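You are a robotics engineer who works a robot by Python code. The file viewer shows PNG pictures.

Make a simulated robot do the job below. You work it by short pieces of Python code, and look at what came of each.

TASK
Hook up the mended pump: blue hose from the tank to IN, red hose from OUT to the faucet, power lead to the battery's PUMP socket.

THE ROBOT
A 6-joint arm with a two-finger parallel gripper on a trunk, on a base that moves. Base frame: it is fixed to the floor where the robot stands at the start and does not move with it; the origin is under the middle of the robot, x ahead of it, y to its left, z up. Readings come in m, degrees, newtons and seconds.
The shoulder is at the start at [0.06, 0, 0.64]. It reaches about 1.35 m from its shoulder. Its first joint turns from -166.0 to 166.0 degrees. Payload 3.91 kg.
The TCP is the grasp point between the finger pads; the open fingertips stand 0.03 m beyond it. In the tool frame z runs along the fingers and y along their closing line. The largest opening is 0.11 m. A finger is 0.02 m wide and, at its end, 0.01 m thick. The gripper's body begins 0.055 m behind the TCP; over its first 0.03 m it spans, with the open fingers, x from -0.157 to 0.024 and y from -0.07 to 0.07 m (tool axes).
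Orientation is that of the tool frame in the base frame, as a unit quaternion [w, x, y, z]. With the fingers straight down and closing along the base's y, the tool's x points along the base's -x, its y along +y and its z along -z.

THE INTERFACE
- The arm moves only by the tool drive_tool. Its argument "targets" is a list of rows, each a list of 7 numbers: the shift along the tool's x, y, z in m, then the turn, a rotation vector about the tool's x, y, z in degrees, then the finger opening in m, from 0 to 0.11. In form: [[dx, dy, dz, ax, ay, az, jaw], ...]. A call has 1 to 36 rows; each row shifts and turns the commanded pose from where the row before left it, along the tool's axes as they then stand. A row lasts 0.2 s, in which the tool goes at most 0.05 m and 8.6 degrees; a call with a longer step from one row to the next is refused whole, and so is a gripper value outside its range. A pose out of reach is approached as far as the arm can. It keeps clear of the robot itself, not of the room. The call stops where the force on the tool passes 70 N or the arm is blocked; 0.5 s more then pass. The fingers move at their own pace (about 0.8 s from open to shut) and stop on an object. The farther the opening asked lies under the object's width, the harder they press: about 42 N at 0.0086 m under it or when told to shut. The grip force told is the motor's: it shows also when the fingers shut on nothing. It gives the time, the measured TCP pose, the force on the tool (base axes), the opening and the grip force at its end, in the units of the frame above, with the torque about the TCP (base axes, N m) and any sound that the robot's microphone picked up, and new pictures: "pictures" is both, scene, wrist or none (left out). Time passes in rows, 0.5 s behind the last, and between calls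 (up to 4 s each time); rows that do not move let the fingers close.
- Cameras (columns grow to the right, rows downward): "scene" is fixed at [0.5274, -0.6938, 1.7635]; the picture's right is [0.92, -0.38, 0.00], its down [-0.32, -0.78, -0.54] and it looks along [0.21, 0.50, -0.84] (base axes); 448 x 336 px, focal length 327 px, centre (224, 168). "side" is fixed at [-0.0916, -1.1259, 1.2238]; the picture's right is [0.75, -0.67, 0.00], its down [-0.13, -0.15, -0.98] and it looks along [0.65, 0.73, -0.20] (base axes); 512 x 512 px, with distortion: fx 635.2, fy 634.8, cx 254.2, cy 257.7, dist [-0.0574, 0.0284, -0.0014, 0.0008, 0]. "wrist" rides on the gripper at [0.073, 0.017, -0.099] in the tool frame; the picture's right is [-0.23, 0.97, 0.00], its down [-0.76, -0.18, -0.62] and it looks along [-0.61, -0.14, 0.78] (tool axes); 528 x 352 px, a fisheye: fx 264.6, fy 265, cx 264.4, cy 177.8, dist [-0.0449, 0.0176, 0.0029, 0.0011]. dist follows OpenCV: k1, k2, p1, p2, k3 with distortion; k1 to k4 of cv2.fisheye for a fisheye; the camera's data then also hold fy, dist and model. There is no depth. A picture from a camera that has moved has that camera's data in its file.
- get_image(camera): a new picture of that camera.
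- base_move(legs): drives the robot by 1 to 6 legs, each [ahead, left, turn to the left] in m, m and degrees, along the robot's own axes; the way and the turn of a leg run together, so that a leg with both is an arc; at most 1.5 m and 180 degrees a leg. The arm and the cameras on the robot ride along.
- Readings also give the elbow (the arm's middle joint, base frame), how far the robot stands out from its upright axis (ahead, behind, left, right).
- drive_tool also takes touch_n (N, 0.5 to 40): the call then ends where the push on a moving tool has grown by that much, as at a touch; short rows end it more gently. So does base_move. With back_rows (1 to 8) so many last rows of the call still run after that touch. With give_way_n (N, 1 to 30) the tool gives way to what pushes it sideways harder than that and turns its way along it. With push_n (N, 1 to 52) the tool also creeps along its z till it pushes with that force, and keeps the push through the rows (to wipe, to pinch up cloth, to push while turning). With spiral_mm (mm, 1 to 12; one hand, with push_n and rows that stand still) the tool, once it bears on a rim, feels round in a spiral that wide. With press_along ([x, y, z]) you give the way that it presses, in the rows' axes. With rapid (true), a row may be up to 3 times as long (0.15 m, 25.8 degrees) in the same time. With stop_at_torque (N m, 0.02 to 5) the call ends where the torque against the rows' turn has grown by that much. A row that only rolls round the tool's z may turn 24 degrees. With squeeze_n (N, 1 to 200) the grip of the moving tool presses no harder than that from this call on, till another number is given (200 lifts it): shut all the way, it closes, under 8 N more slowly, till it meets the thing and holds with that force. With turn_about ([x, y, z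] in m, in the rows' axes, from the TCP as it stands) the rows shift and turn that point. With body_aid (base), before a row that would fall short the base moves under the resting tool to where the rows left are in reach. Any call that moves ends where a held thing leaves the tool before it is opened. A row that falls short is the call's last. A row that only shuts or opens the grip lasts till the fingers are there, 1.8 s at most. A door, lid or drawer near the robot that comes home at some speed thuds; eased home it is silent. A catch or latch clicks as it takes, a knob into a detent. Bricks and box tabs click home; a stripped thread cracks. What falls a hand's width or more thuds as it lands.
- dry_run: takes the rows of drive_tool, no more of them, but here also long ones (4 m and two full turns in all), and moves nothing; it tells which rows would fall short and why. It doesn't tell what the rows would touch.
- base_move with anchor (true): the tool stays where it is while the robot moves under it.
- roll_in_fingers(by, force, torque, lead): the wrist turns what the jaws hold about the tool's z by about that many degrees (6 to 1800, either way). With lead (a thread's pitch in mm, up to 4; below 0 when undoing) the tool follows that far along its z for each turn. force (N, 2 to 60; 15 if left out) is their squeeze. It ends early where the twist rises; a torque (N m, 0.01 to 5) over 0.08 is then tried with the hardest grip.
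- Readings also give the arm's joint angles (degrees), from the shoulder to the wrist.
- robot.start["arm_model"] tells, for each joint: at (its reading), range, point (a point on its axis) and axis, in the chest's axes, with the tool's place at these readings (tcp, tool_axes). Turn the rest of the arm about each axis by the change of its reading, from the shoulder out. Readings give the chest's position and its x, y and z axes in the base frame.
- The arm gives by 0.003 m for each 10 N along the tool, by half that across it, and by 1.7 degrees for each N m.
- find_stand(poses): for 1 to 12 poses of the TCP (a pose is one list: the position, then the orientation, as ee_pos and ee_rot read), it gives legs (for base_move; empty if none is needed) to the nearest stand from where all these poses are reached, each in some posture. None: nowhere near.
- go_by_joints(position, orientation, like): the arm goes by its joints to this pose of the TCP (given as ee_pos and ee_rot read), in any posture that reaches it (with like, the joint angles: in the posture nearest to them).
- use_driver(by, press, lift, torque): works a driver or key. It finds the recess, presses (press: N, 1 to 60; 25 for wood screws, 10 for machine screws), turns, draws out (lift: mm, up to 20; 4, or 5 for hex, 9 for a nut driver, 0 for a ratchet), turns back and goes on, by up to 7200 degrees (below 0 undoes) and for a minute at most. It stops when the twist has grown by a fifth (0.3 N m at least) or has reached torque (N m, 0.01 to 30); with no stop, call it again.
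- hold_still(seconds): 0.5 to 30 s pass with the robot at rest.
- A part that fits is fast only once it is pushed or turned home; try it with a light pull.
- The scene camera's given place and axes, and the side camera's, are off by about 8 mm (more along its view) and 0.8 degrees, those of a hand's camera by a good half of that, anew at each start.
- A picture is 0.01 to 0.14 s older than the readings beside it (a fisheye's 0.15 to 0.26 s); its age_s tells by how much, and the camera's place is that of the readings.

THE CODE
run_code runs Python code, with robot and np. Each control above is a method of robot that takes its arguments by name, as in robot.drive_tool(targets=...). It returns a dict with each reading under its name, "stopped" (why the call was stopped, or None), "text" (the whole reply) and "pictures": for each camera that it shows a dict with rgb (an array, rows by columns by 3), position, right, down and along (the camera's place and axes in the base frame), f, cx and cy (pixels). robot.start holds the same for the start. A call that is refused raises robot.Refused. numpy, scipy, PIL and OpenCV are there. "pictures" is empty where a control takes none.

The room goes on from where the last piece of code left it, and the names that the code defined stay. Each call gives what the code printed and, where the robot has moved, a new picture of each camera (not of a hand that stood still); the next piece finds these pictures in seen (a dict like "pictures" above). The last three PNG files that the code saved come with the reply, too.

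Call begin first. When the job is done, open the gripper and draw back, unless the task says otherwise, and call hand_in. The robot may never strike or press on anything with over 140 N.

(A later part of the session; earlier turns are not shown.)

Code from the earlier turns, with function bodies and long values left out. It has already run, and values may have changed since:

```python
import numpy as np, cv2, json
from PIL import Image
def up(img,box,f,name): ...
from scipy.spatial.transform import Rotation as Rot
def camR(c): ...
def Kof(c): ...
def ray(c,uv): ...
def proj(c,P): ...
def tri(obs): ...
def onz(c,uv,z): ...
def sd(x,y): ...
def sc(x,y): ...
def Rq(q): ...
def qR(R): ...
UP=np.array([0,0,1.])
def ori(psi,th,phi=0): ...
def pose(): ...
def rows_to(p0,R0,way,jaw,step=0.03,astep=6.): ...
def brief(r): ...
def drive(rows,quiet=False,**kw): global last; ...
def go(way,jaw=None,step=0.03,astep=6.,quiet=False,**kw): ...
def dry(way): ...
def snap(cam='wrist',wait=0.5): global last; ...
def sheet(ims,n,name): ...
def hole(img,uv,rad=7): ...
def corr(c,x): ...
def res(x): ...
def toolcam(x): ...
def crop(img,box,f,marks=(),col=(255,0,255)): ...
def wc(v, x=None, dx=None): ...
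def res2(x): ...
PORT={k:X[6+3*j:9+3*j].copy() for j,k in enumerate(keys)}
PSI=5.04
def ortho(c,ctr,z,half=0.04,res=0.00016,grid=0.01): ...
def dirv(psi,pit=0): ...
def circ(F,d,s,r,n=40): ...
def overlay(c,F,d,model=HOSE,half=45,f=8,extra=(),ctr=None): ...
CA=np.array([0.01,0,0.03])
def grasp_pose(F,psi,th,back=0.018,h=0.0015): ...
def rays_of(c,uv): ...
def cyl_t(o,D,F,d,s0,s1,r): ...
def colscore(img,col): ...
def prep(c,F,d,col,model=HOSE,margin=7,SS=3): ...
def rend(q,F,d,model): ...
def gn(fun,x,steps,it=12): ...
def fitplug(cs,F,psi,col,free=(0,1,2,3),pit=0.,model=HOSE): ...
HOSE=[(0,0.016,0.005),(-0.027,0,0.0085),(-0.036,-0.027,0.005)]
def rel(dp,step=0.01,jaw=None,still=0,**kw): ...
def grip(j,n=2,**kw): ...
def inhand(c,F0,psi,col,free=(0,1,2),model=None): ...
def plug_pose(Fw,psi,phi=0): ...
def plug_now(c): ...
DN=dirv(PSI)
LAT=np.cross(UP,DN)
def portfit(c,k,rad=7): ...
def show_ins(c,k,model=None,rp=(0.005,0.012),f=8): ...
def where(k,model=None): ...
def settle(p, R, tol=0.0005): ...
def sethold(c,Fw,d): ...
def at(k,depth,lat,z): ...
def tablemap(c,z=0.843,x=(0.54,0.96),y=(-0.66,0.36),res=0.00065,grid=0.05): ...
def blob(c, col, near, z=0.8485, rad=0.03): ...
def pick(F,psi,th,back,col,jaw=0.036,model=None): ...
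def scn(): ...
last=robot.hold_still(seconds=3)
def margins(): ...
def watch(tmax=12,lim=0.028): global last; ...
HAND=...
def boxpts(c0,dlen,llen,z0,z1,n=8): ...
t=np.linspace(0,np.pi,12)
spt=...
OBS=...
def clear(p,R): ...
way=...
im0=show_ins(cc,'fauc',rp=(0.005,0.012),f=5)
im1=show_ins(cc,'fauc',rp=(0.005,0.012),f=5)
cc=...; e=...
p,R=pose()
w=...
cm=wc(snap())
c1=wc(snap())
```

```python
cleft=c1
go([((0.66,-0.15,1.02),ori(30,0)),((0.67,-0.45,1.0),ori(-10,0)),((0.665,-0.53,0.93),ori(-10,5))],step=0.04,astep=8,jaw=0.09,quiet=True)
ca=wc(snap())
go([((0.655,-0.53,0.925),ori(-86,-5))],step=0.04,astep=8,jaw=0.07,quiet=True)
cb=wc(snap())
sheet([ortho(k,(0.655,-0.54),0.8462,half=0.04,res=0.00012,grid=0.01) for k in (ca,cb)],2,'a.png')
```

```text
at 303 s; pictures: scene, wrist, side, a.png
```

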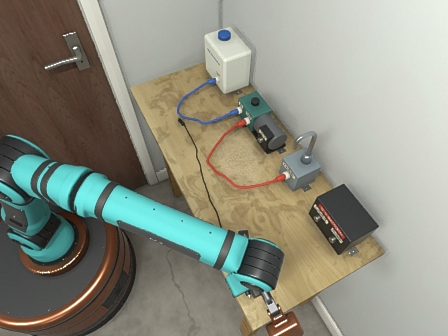

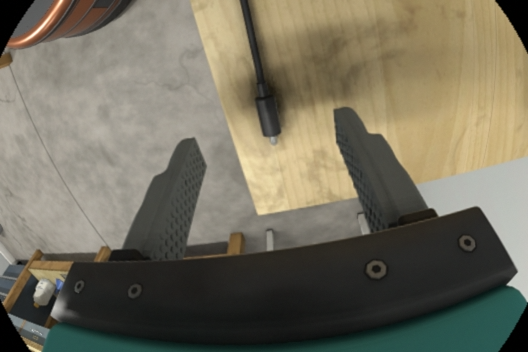

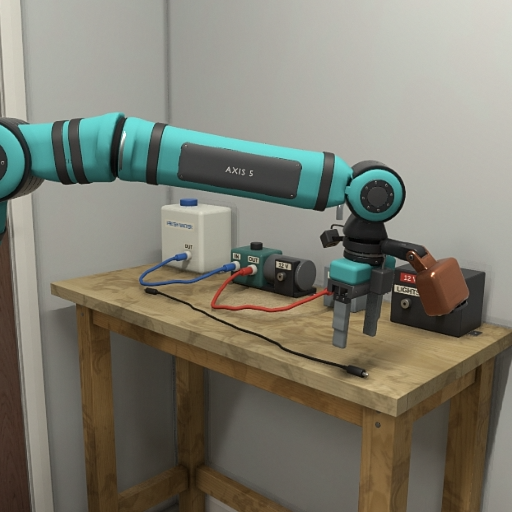

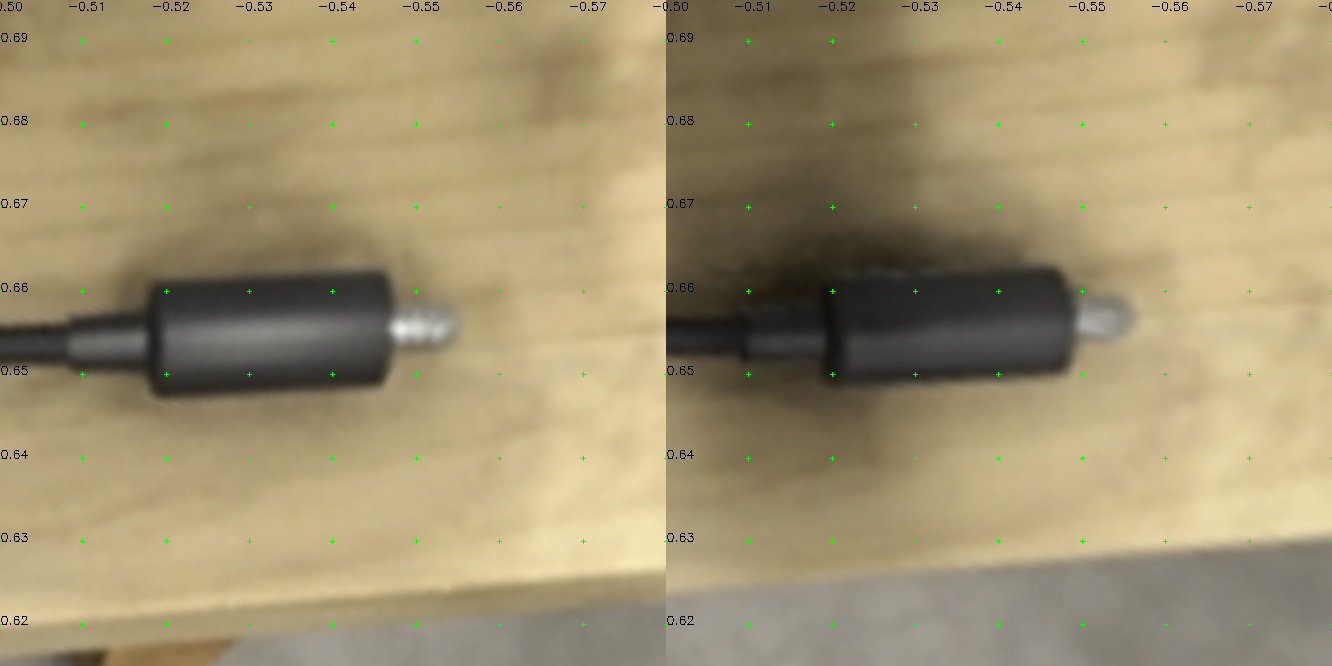

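```python
_cs=colscore
def colscore(img,col):
    if col=='black':
        f=img.astype(float); S_=f.sum(2)+10
        return np.clip((0.12-(f[...,0]-f[...,2])/S_)/0.10,0,1)
    return _cs(img,col)
def rend(q,F,d,model):
    lead=model[1][2]<0.0075
    T=np.stack([cyl_t(q['o'],q['D'],F,d,*k) for k in model]+[cyl_t(q['o'],q['D'],F,d,-0.06,model[2][0],0.00225 if lead else 0.004)])
    hit=np.isfinite(T.min(0)); k=T.argmin(0); h,w=q['m'].shape
    f=lambda M:cv2.resize(cv2.GaussianBlur(M.reshape(q['sh']).astype(np.float32),(0,0),0.7*q['SS']),(w,h),interpolation=cv2.INTER_AREA)
    return (f(hit) if lead else f(hit&(k>0))),None
def fitplug(cs,F,psi,col,free=(0,1,2,3),pit=0.,model=HOSE):
    x0=np.r_[F,psi,pit,model[1][2],model[1][0]]; st=np.array([3e-4,3e-4,3e-4,1.,1.,2e-4,3e-4]); free=list(free); rl=model[2][1]-model[2][0]
    for rep in range(2):
        qs=[prep(c,x0[:3],dirv(x0[3],x0[4]),col,model=model,margin=5) for c in cs]
        def fun(y):
            x=x0.copy(); x[free]=y; m=[model[0],(x[6],0,x[5]),(x[6]-rl,x[6],model[2][2])]
            return np.concatenate([(rend(q,x[:3],dirv(x[3],x[4]),m)[0]-q['sc'])[q['m']] for q in qs])
        y,cost=gn(fun,x0[free],st[free]); x0[free]=y
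    return x0,cost
LEAD=[(0,0.0085,0.0027),(-0.028,0,0.00625),(-0.038,-0.028,0.0033)]
xk,cost=fitplug([ca,cb],[0.656,-0.546,0.8462],-87,'black',free=range(7),model=LEAD); print(xk,cost)
xk,cost=fitplug([ca,cb],[0.656,-0.546,0.8462],-87,'black',free=(0,1,3),model=LEAD); print(xk,cost)
F=xk[:3].copy(); psi=xk[3]
p,R=grasp_pose(F,psi,18,back=0.0235,h=0.025)
go([(p,R)],jaw=0.036,step=0.02,quiet=True)
c2=wc(snap())
x2,cost=fitplug([ca,cb,c2],F,psi,'black',free=(0,1,2,3,4),model=LEAD); print(x2,cost)
sheet([overlay(k,xk[:3],dirv(xk[3]),LEAD,half=40,f=7) for k in (ca,cb,c2)],3,'a.png')
```

```text
[  0.6564  -0.546    0.8446 -87.1896   0.5006   0.0061  -0.0256] 44.5758911237281
[  0.6561  -0.5462   0.8462 -87.3473   0.       0.0063  -0.028 ] 92.9013885522011
[  0.656   -0.5471   0.845  -87.0548  -3.9682   0.0063  -0.028 ] 206.73146380549213
at 305 s; pictures: scene, wrist, side, a.png
```

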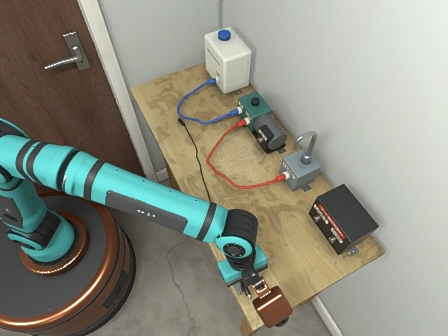

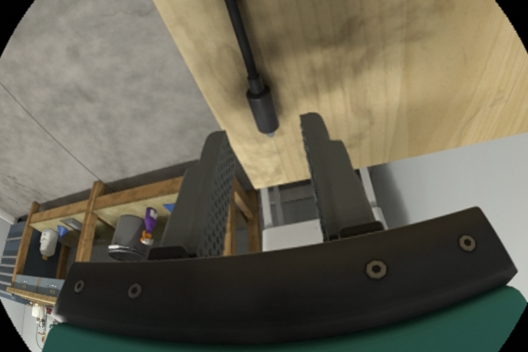

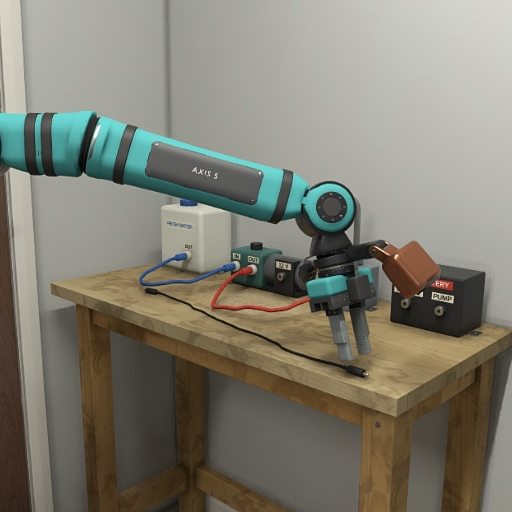

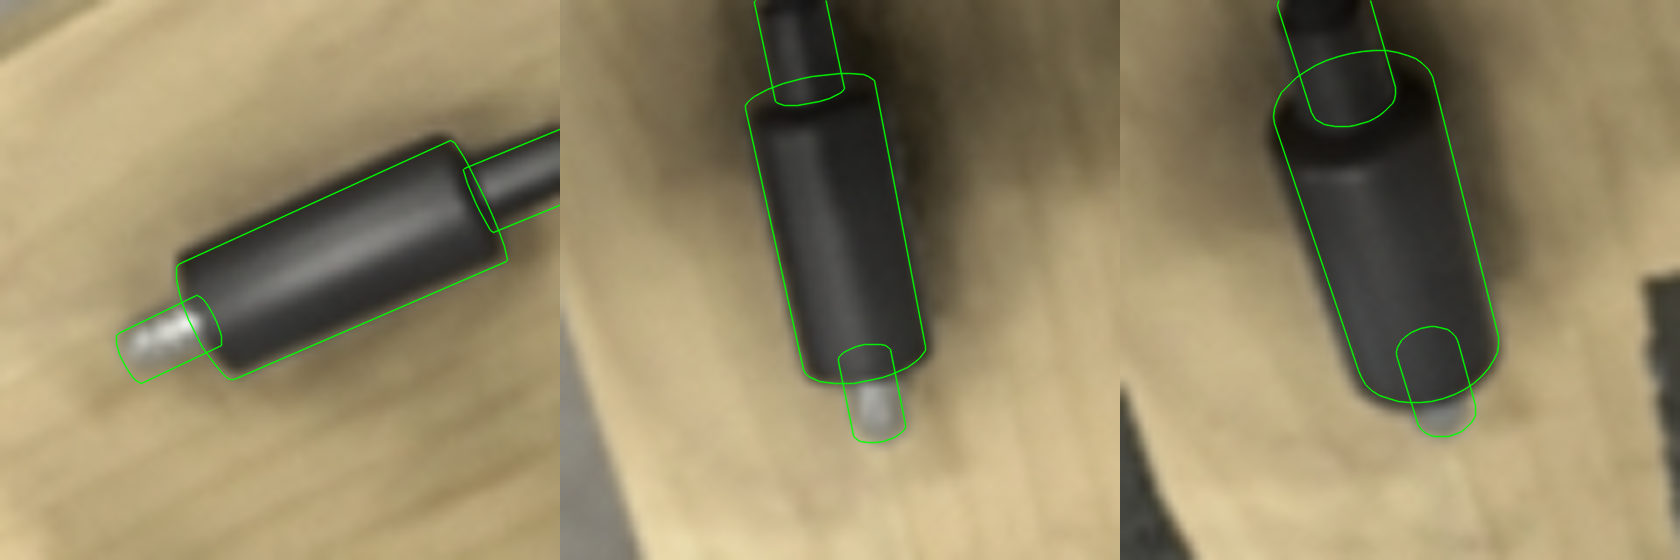

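```python
LEAD=[(0,0.0085,0.0027),(-0.027,0,0.0061),(-0.037,-0.027,0.0033)]
def pick_lead(F,psi,th=22,back=0.022,jaw=0.034,shift=0.):
    p,R=grasp_pose(F+np.cross(UP,dirv(psi))*shift,psi,th,back=back,h=0.005)
    go([(p,R)],jaw=jaw,step=0.012,quiet=True)
    c=wc(snap()); e=p-c['pt']; e[2]=0; rv=np.degrees(Rot.from_matrix(c['Rt'].T@R).as_rotvec())
    drive([list(map(float,c['Rt'].T@e))+list(map(float,rv))+[jaw]],quiet=True)
    r=rel(-UP*0.008,step=0.0008,touch_n=2.5,quiet=True)
    rel(UP*0.0009,quiet=True)
    co=wc(snap()); A=co['pt']+co['Rt']@CA
    xo,cost=fitplug([co],F,psi,'black',free=(0,1,3),model=LEAD); print('open: corner',A,'plug',xo[:4],cost,'ahead',(xo[:3]-A)@dirv(psi))
    grip(0.019,1,quiet=True); grip(0.0,3,quiet=True)
    cg=wc(snap()); print('width',last['width'],'grip',last['gripper_force'],'corner',cg['pt']+cg['Rt']@CA)
    sethold(co,xo[:3],dirv(xo[3]))
    sheet([overlay(co,xo[:3],dirv(xo[3]),LEAD,half=40,f=9),overlay(cg,*plug_now(cg),LEAD,half=40,f=9)],2,'a.png')
    return co,cg
co,cg=pick_lead(np.array([0.6563,-0.5465,0.846]),-87.2)
```

```text
t 309.2 p [0.6544, -0.5223, 0.872] F [-0.5, 0.3, -0.4] T [-0.01, 0.02, 0.02] w 0.0341 g 0.0 stop stopped in row 10: the force on the tool changed by as much as was asked; the commanded pose now lies on the row's line, as far along as the tool got
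   >> joints allow a turn about the tool's z of: [110.0, -230.0]
   >> stopped in row 10: the force on the tool changed by as much as was asked; the commanded pose now lies on the row's line, as far along as the tool got
open: corner [ 0.6541 -0.5244  0.8407] plug [  0.6553  -0.5496   0.846  -86.6291] 138.07231849592256 ahead 0.02517111947222028
width 0.0124 grip 41.6 corner [ 0.6551 -0.5249  0.841 ]
in hand [-0.0153 -0.      0.0346] [-0.927   0.0109  0.3748]
at 312 s; pictures: scene, wrist, side, a.png
```

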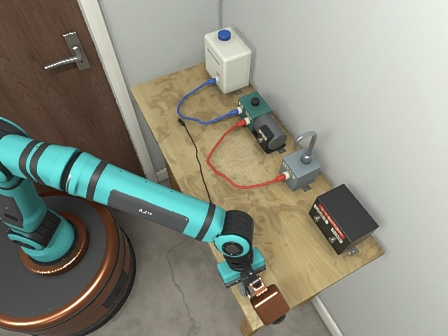

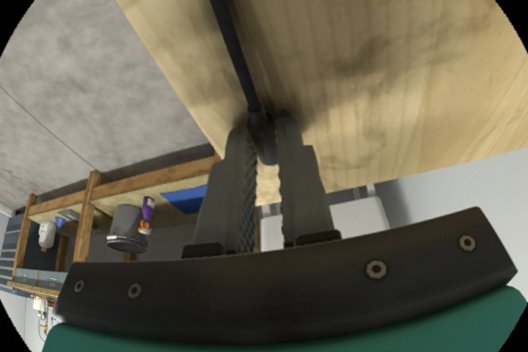

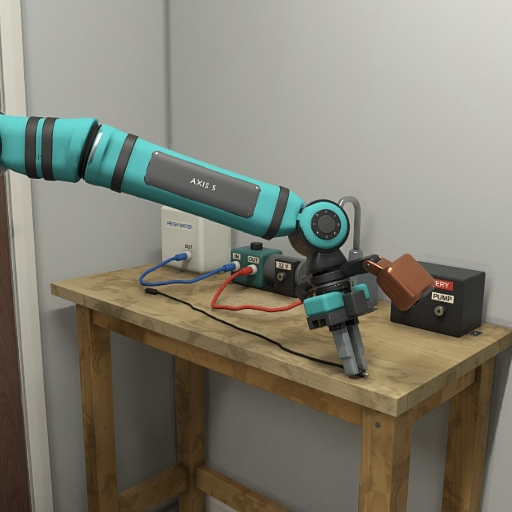

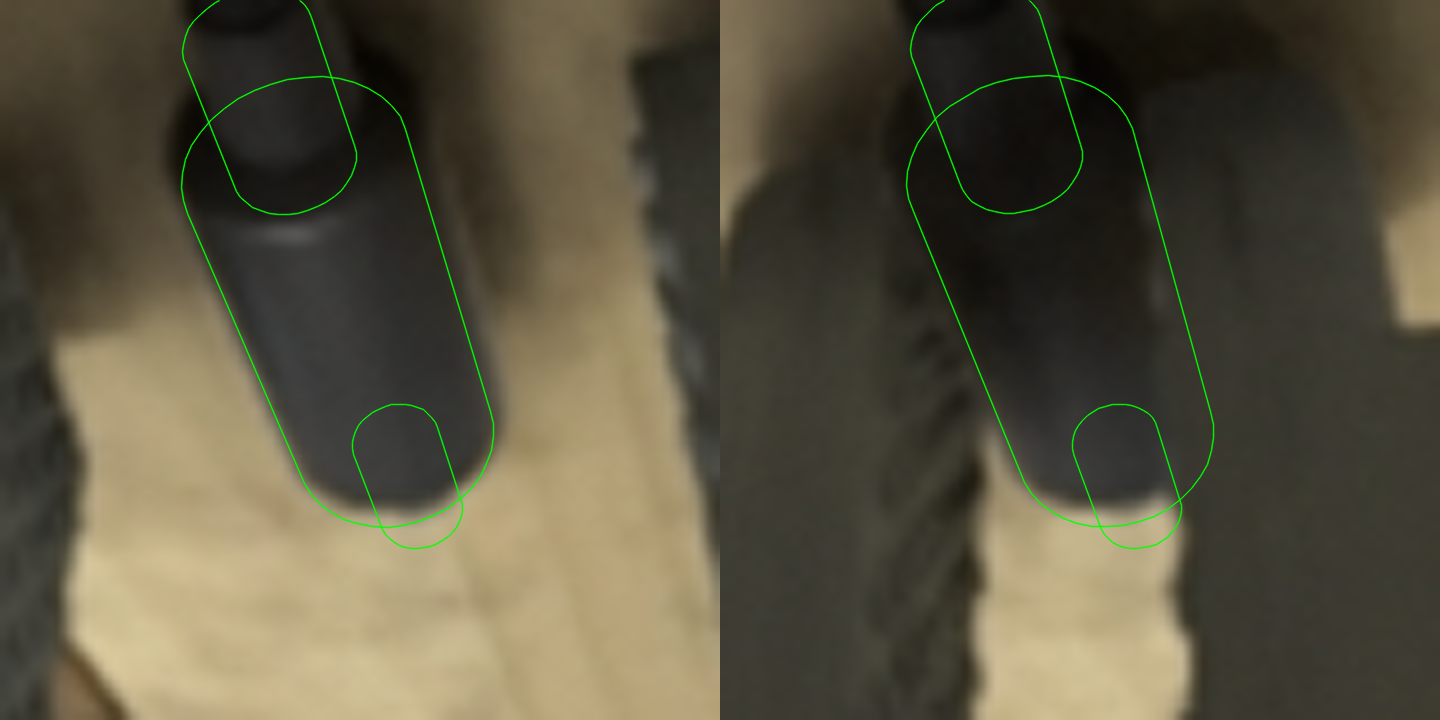

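```python
LEAD=[(0,0.0085,0.0027),(-0.027,0,0.0064),(-0.037,-0.027,0.0034)]
sethold(co,np.array([0.6552,-0.5467,0.8463]),dirv(-87.2))
im0=overlay(co,*plug_now(co),LEAD,half=40,f=9)
way=[plug_pose((0.662,-0.548,0.868),-85),plug_pose((0.74,-0.56,0.885),-45),plug_pose((0.82,-0.53,0.889),-10),plug_pose(PORT['pump']-DN*0.03,PSI)]
for w in way+[plug_pose(PORT['pump'],PSI)]: print(clear(*w))
dry(way+[plug_pose(PORT['pump'],PSI)])
go(way,step=0.012,astep=4)
cc,e=where('pump',LEAD); print(last['joint angles'])
def gam(a,g=0.6): return (255*(a/255.)**g).astype(np.uint8)
sheet([gam(im0),gam(cv2.resize(show_ins(cc,'pump',LEAD,rp=(0.003,0.0095),f=8),(720,720)))],2,'a.png')
```

```text
in hand [-0.0128  0.0001  0.0332] [-0.9271  0.0009  0.3748]
{}
{}
{}
{}
{'bat': (0.038, 'body'), 'wall': (0.033, 'copper')}
every row is in reach
t 318.4 p [0.8693, -0.5132, 0.9114] F [0.6, 0.4, 0.3] T [0.01, -0.04, 0.01] w 0.0124 g 42.0 stop None
   >> joints allow a turn about the tool's z of: [210.0, -120.0]
tip rel port: along -0.0228 lat -0.0012 up -0.0017 | F  [-0.09, -0.22, -0.22] T [-0.01, -0.01, -0.01]
[35.4, 30.8, 0.0, 66.0, 15.2, 66.4, -44.3]
tip rel port: along -0.0228 lat -0.0012 up -0.0017 axis lat/up deg [-0.1823  0.0164]
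at 319 s; pictures: scene, wrist, side, a.png
```

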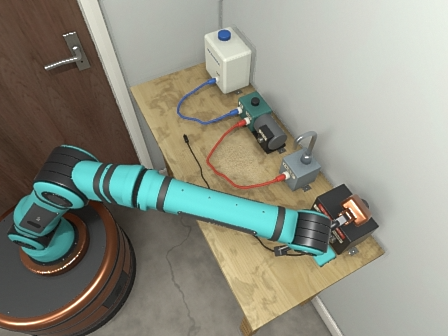

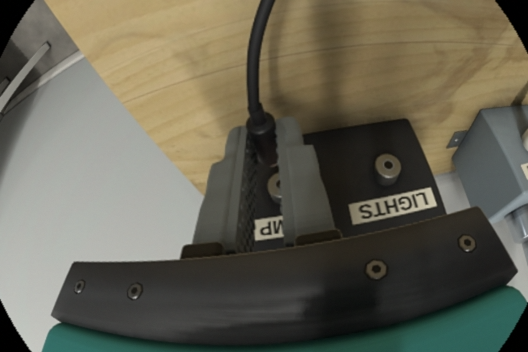

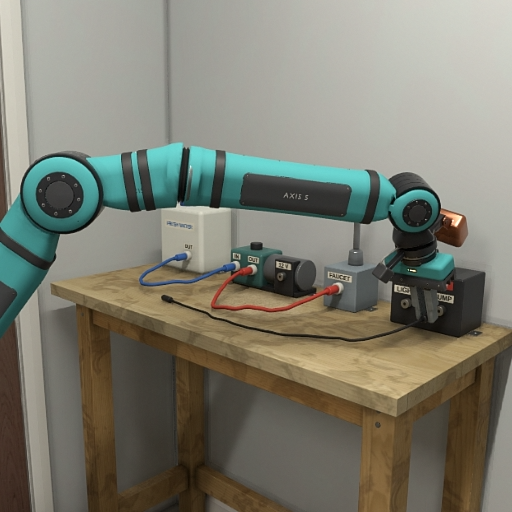

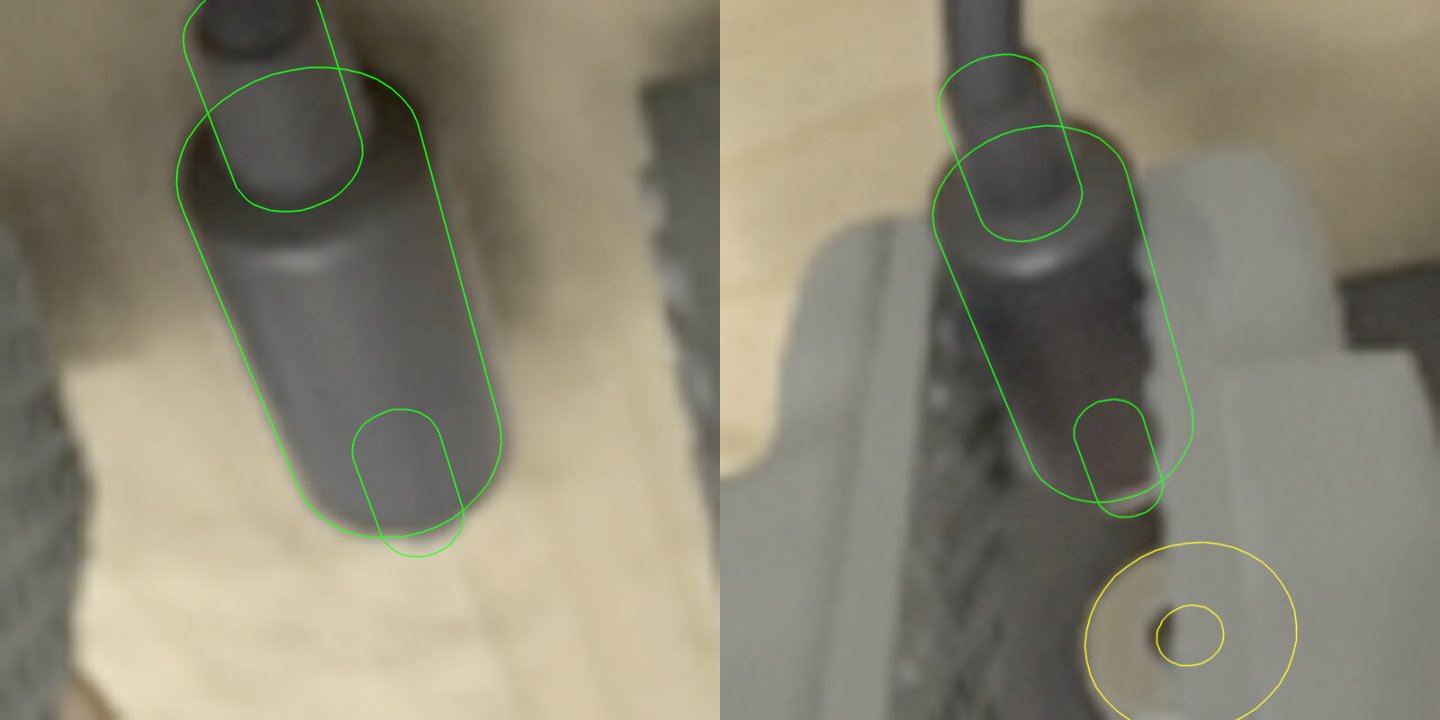

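```python
rel(DN*0.019+LAT*0.0009+UP*0.0015,step=0.004,quiet=True,touch_n=5)
cc,e=where('pump',LEAD); im0=show_ins(cc,'pump',LEAD,rp=(0.003,0.0095),f=7)
rel(-LAT*e[1]*0.6-UP*e[2]*0.6,quiet=True)
r=rel(DN*0.012,step=0.0008,touch_n=6)
cc,e=where('pump',LEAD); im1=show_ins(cc,'pump',LEAD,rp=(0.003,0.0095),f=7)
sheet([gam(im0),gam(im1)],2,'a.png')
```

```text
tip rel port: along -0.0037 lat 0.0000 up 0.0001 | F  [-0.05, 0.04, -0.25] T [0.0, 0.0, -0.01]
tip rel port: along -0.0037 lat 0.0000 up 0.0001 axis lat/up deg [-0.1598  0.0059]
t 324.9 p [0.8938, -0.511, 0.9143] F [0.6, -3.6, -0.6] T [-0.09, 0.0, -0.12] w 0.0124 g 41.6 stop stopped in row 13: the force on the tool changed by as much as was asked; the commanded pose now lies on the row's line, as far along as the tool got
   >> joints allow a turn about the tool's z of: [210.0, -130.0]
   >> stopped in row 13: the force on the tool changed by as much as was asked; the commanded pose now lies on the row's line, as far along as the tool got
tip rel port: along 0.0023 lat -0.0007 up 0.0007 | F  [1.81, -3.35, -1.14] T [-0.1, -0.04, -0.1]
tip rel port: along 0.0023 lat -0.0007 up 0.0007 axis lat/up deg [-0.1843 -0.0082]
at 325 s; pictures: scene, wrist, side, a.png
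```

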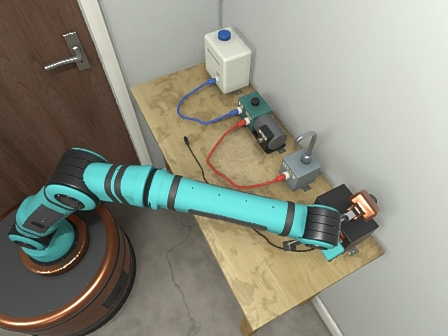

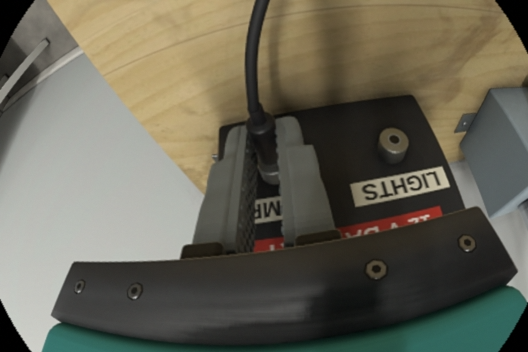

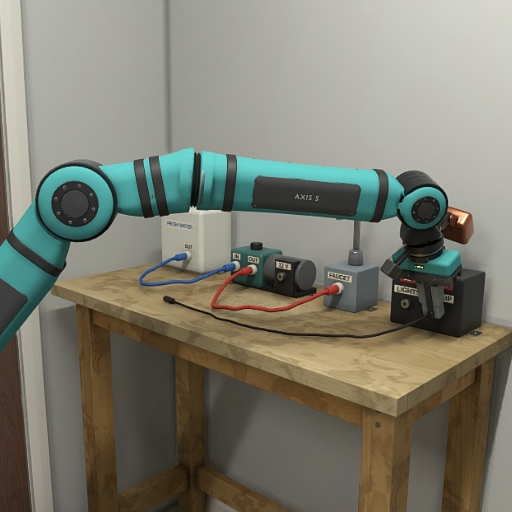

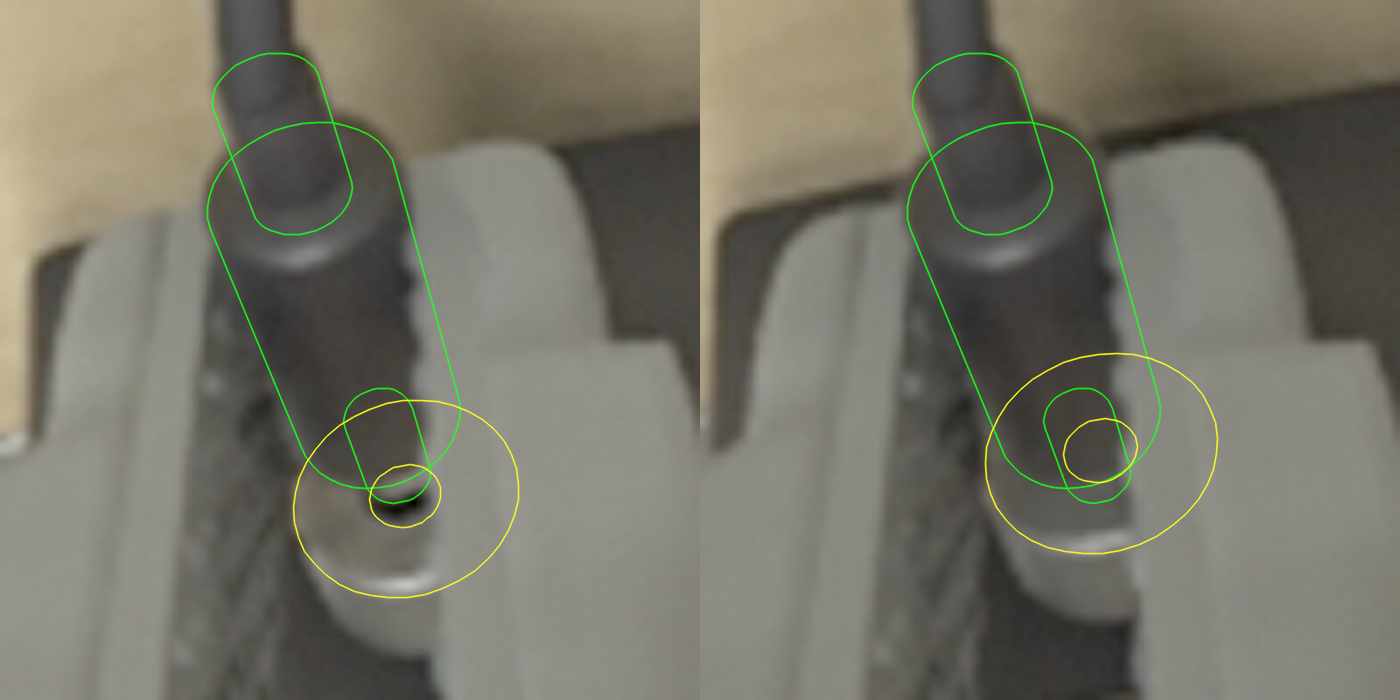

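```python
rel(-LAT*0.0008-UP*0.0002,quiet=True)
cc,e=where('pump',LEAD)
r=rel(DN*0.011,step=0.0008,touch_n=20)
cc,e=where('pump',LEAD); im1=show_ins(cc,'pump',LEAD,rp=(0.003,0.0095),f=7)
Image.fromarray(gam(im1)).save('a.png')
```

```text
tip rel port: along 0.0029 lat -0.0007 up 0.0008 | F  [0.06, 0.81, 2.16] T [0.04, -0.07, 0.02]
t 329.8 p [0.8995, -0.5108, 0.9129] F [-16.8, 1.0, 4.2] T [0.09, 0.18, 0.09] w 0.0124 g 42.3 stop None
   >> joints allow a turn about the tool's z of: [210.0, -130.0]
   >> heard: snap
tip rel port: along 0.0080 lat -0.0005 up -0.0004 | F  [-17.14, 0.63, 4.34] T [0.07, 0.28, 0.05]
tip rel port: along 0.0080 lat -0.0005 up -0.0004 axis lat/up deg [-0.0262 -0.6525]
at 330 s; pictures: scene, wrist, side, a.png
```

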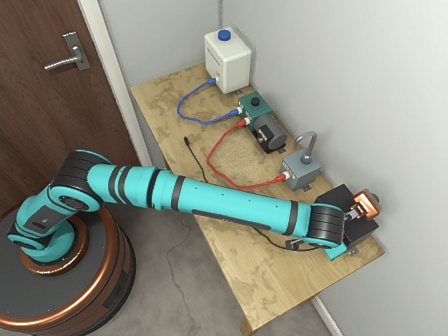

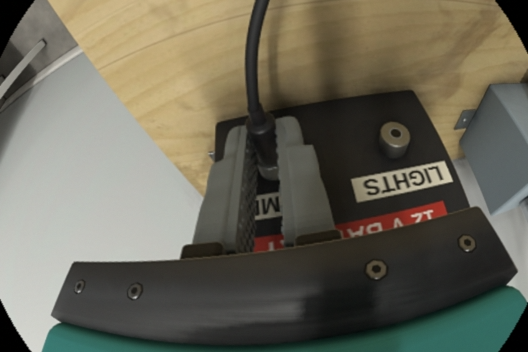

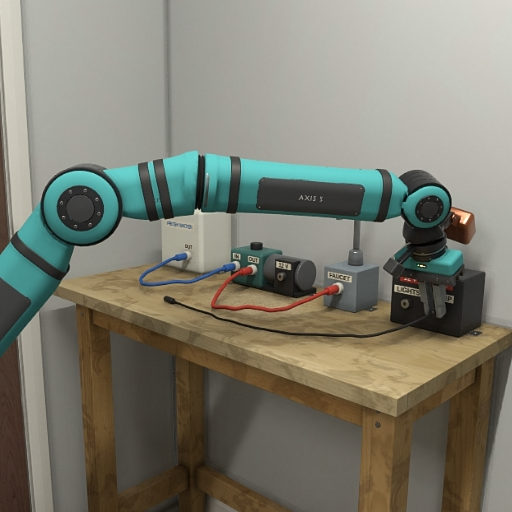

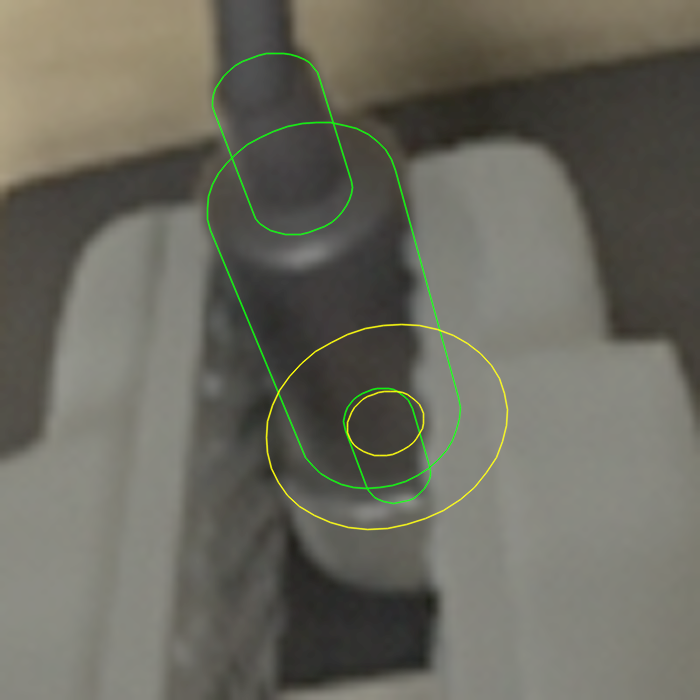

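```python
rel(-DN*0.0052+UP*0.0004,step=0.003,still=2,quiet=True)
cc,e=where('pump',LEAD)
fx=np.array(last['ft_force'])@DN
if fx<2:
    rel(-DN*min(0.0015,(3-fx)*0.00028),still=2,quiet=True); cc,e=where('pump',LEAD)
rel(DN*0.0008,quiet=True)
grip(0.034,2,quiet=True)
p,R=pose()
go([(p-DN*0.008+UP*0.03,R),(p-DN*0.09+UP*0.08,R),((0.70,-0.25,1.02),ori(40,5)),((0.655,-0.02,0.95),ori(20,0))],step=0.035,astep=7,jaw=0.034,quiet=True)
grip(0.09,2,quiet=True)
ca=wc(snap())
go([((0.65,-0.01,0.925),ori(95,-5))],step=0.04,astep=8,jaw=0.07,quiet=True)
cb=wc(snap())
sheet([ortho(k,(0.655,-0.005),0.8464,half=0.05,res=0.00014,grid=0.01) for k in (ca,cb)],2,'a.png')
```

```text
tip rel port: along 0.0079 lat -0.0006 up -0.0003 | F  [-1.62, -0.25, 3.19] T [-0.02, -0.03, -0.02]
tip rel port: along 0.0078 lat -0.0006 up -0.0003 | F  [-0.44, -0.15, 2.97] T [-0.02, -0.05, -0.02]
at 345 s; pictures: scene, wrist, side, a.png
```

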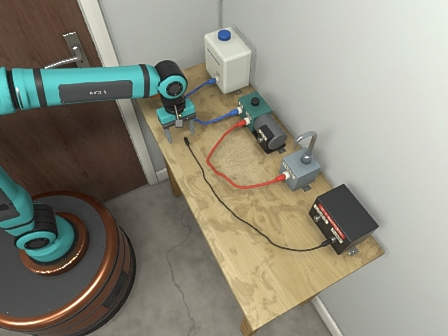

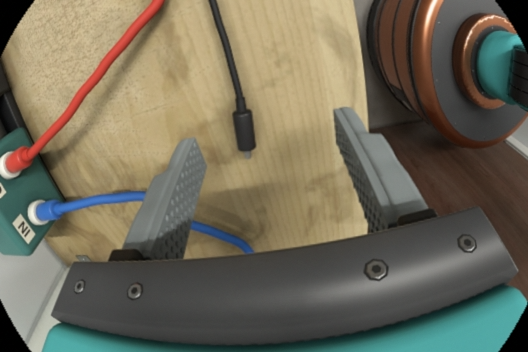

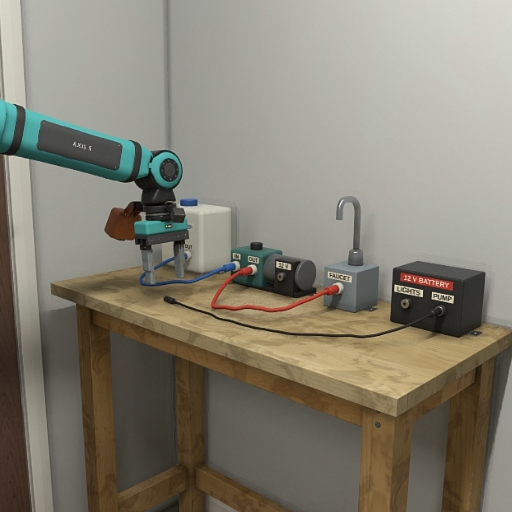

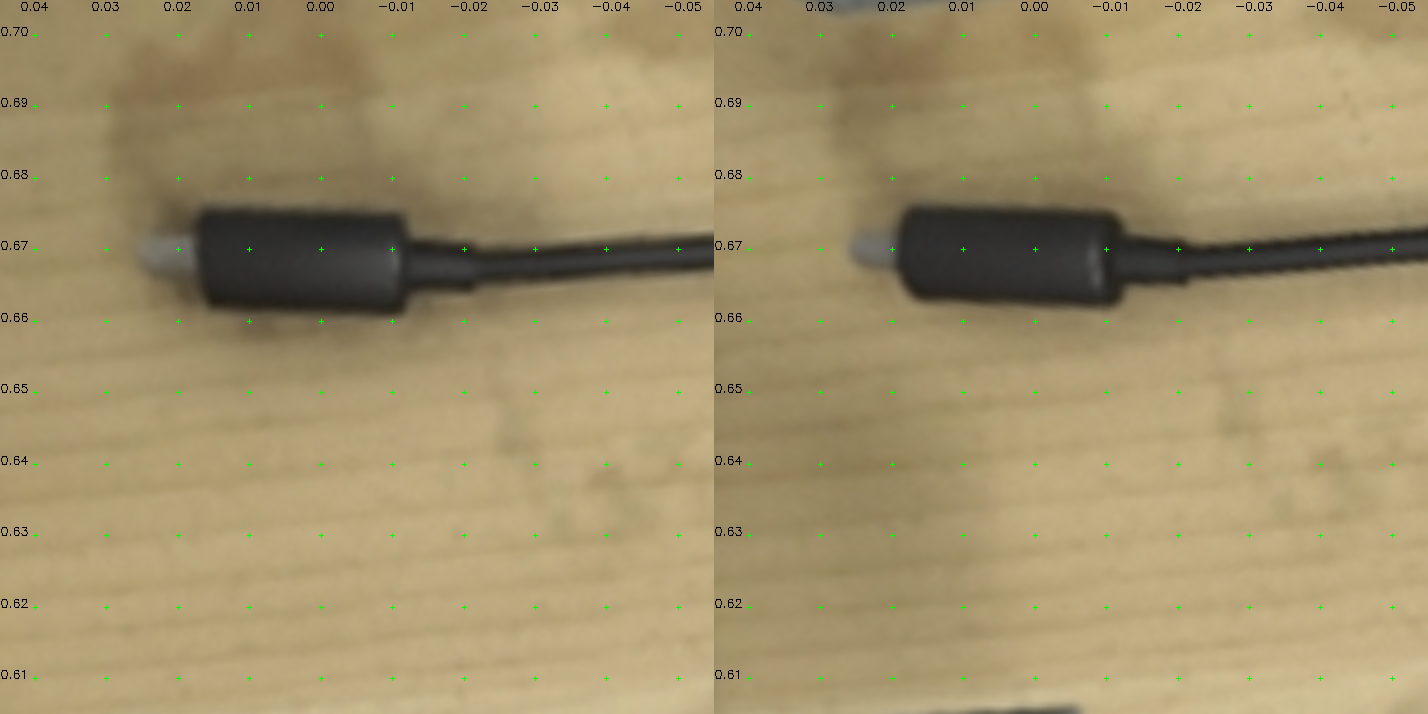

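```python
F=np.array([0.6694,0.0168,0.8464]); psi=88.5
p,R=grasp_pose(F,psi,22,back=0.022,h=0.025)
go([(p,R)],jaw=0.034,step=0.02,quiet=True)
c2=wc(snap())
co,cg=pick_lead(F,psi)
sethold(co,F,dirv(psi))
sheet([gam(overlay(c2,F,dirv(psi),LEAD,half=40,f=7)),gam(overlay(co,F,dirv(psi),LEAD,half=40,f=7)),gam(overlay(cg,*plug_now(cg),LEAD,half=40,f=7))],3,'a.png')
```

```text
t 350.9 p [0.6687, -0.0081, 0.8722] F [-0.3, -0.6, 0.1] T [0.01, 0.02, 0.0] w 0.0339 g 0.0 stop stopped in row 9: the force on the tool changed by as much as was asked; the commanded pose now lies on the row's line, as far along as the tool got
   >> joints allow a turn about the tool's z of: [270.0, -60.0]
   >> stopped in row 9: the force on the tool changed by as much as was asked; the commanded pose now lies on the row's line, as far along as the tool got
open: corner [ 0.6696 -0.0062  0.8403] plug [ 0.6705  0.0172  0.8464 87.6794] 226.50458503337953 ahead 0.02349680676027159
width 0.0126 grip 42.0 corner [ 0.6699 -0.0067  0.8403]
in hand [-0.0141 -0.0003  0.0332] [-0.9271 -0.0145  0.3744]
in hand [-0.0136  0.0008  0.033 ] [-0.9272 -0.0002  0.3745]
at 354 s; pictures: scene, wrist, side, a.png
```

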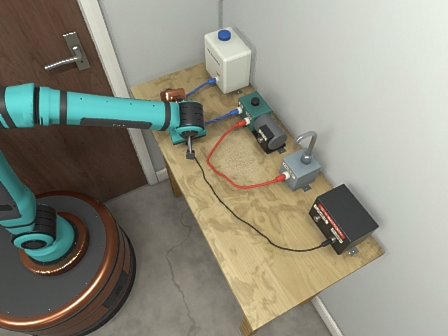

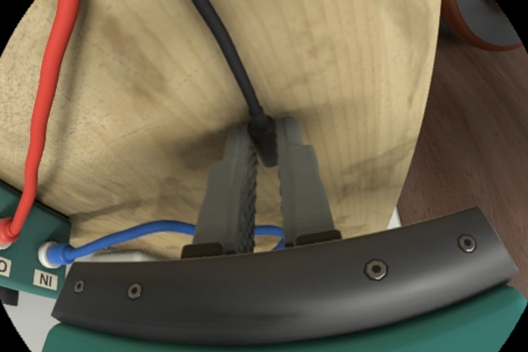

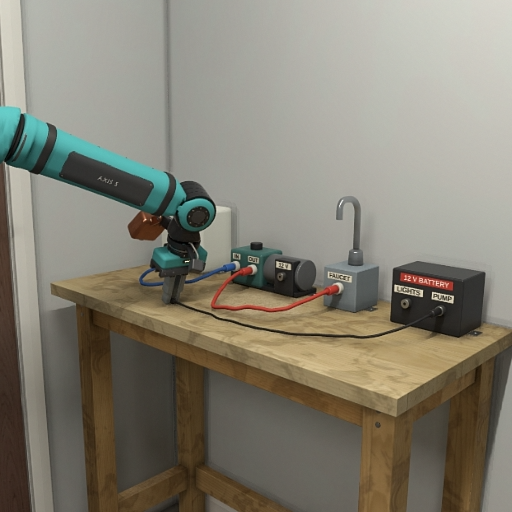

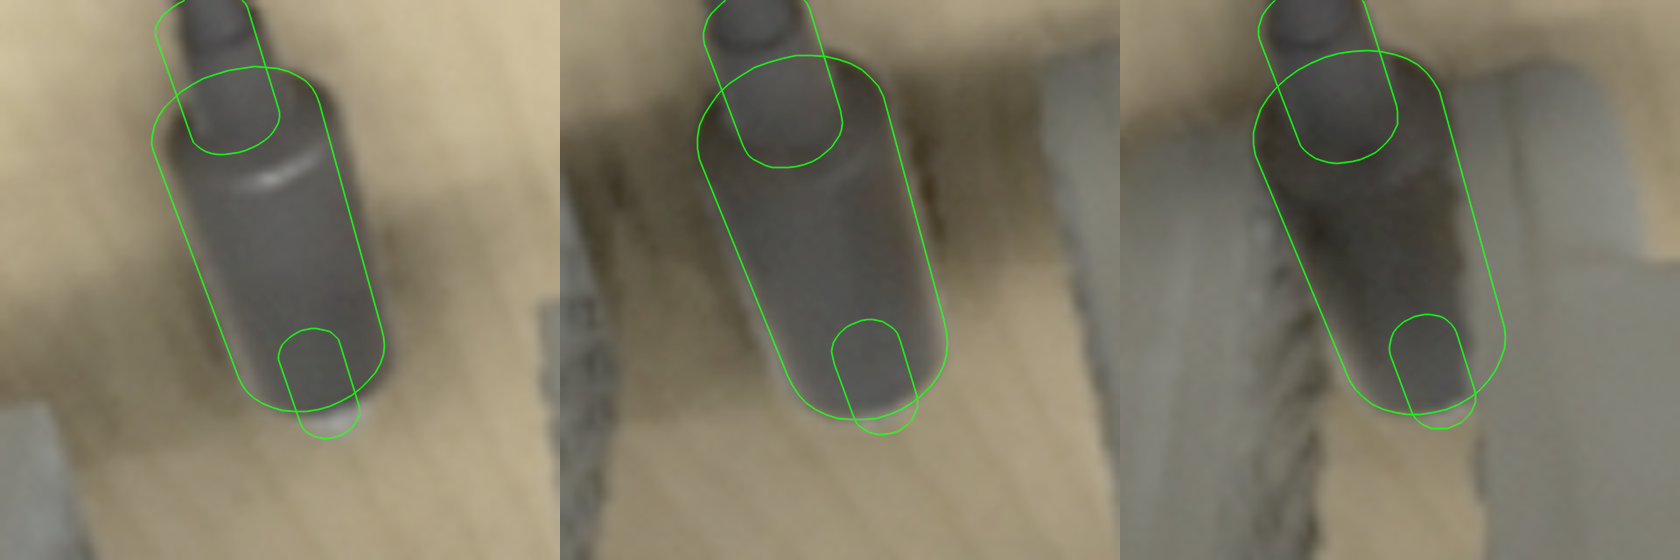

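```python
way=[plug_pose((0.674,0.012,0.885),85),plug_pose((0.73,-0.03,0.925),55),plug_pose((0.80,-0.09,0.92),20),plug_pose(PORT['12v']-DN*0.05+UP*0.008,PSI),plug_pose(PORT['12v']-DN*0.026,PSI)]
for w in way+[plug_pose(PORT['12v'],PSI)]: print(clear(*w))
dry(way+[plug_pose(PORT['12v'],PSI)])
go(way,step=0.012,astep=4)
cc,e=where('12v',LEAD)
Image.fromarray(gam(show_ins(cc,'12v',LEAD,rp=(0.003,0.0095),f=8))).save('a.png')
```

```text
{}
{}
{}
{}
{}
{'wall': (0.034, 'copper')}
every row is in reach
t 360.4 p [0.8393, -0.1204, 0.9116] F [0.4, 0.4, 0.3] T [-0.01, -0.02, -0.03] w 0.0121 g 41.7 stop None
   >> joints allow a turn about the tool's z of: [190.0, -150.0]
tip rel port: along -0.0177 lat 0.0018 up -0.0002 | F  [0.31, 0.08, -0.27] T [0.02, 0.03, 0.01]
tip rel port: along -0.0177 lat 0.0018 up -0.0002 axis lat/up deg [0.3891 0.0817]
at 361 s; pictures: scene, wrist, side, a.png
```

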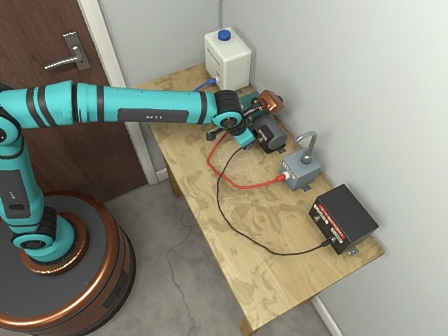

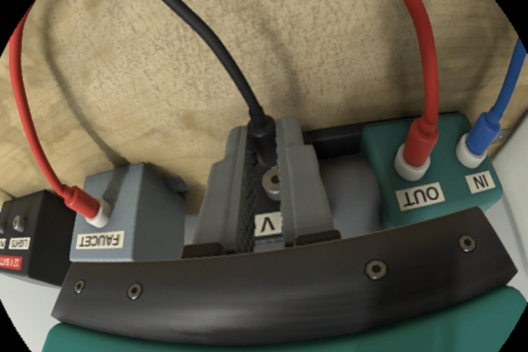

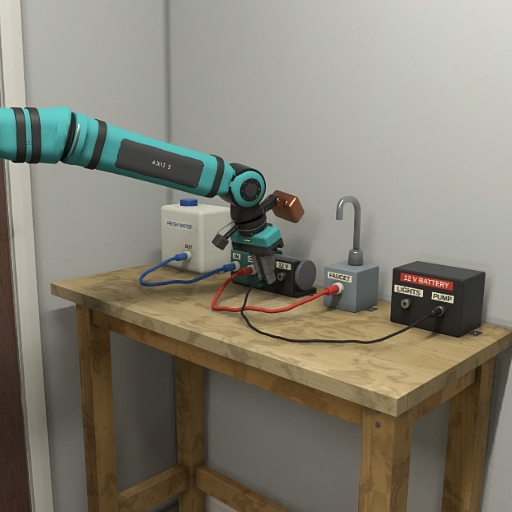

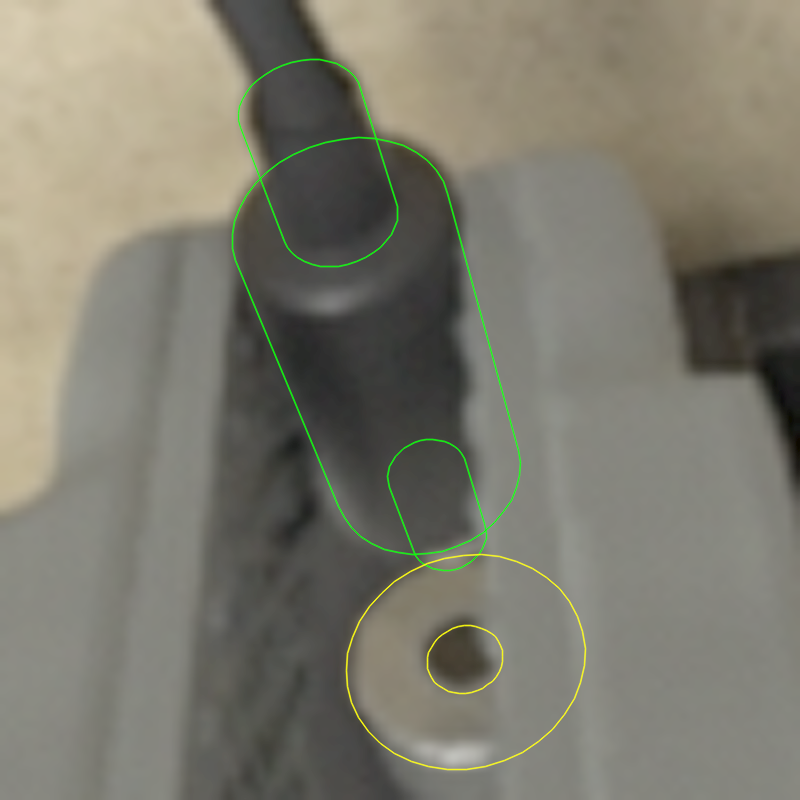

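```python
rel(DN*0.014-LAT*0.002+UP*0.0002,step=0.004,quiet=True,touch_n=5)
cc,e=where('12v',LEAD); im0=show_ins(cc,'12v',LEAD,rp=(0.003,0.0095),f=7)
rel(-LAT*(e[1]+0.0002)*0.6-UP*e[2]*0.6,quiet=True)
r=rel(DN*0.011,step=0.0008,touch_n=6)
cc,e=where('12v',LEAD); im1=show_ins(cc,'12v',LEAD,rp=(0.003,0.0095),f=7)
sheet([gam(im0),gam(im1)],2,'a.png')
```

```text
tip rel port: along -0.0029 lat -0.0003 up 0.0000 | F  [-0.08, -0.03, -0.28] T [0.01, -0.01, 0.0]
tip rel port: along -0.0029 lat -0.0003 up 0.0000 axis lat/up deg [0.3793 0.0298]
t 364.3 p [0.8539, -0.1211, 0.9126] F [0.8, -0.2, 1.8] T [0.0, -0.07, 0.01] w 0.0121 g 42.3 stop stopped in row 4: the force on the tool changed by as much as was asked; the commanded pose now lies on the row's line, as far along as the tool got
   >> joints allow a turn about the tool's z of: [190.0, -150.0]
   >> stopped in row 4: the force on the tool changed by as much as was asked; the commanded pose now lies on the row's line, as far along as the tool got
tip rel port: along -0.0023 lat -0.0002 up 0.0004 | F  [0.06, 0.51, 1.23] T [0.02, -0.07, 0.0]
tip rel port: along -0.0023 lat -0.0002 up 0.0004 axis lat/up deg [0.3986 0.1671]
at 365 s; pictures: scene, wrist, side, a.png
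```

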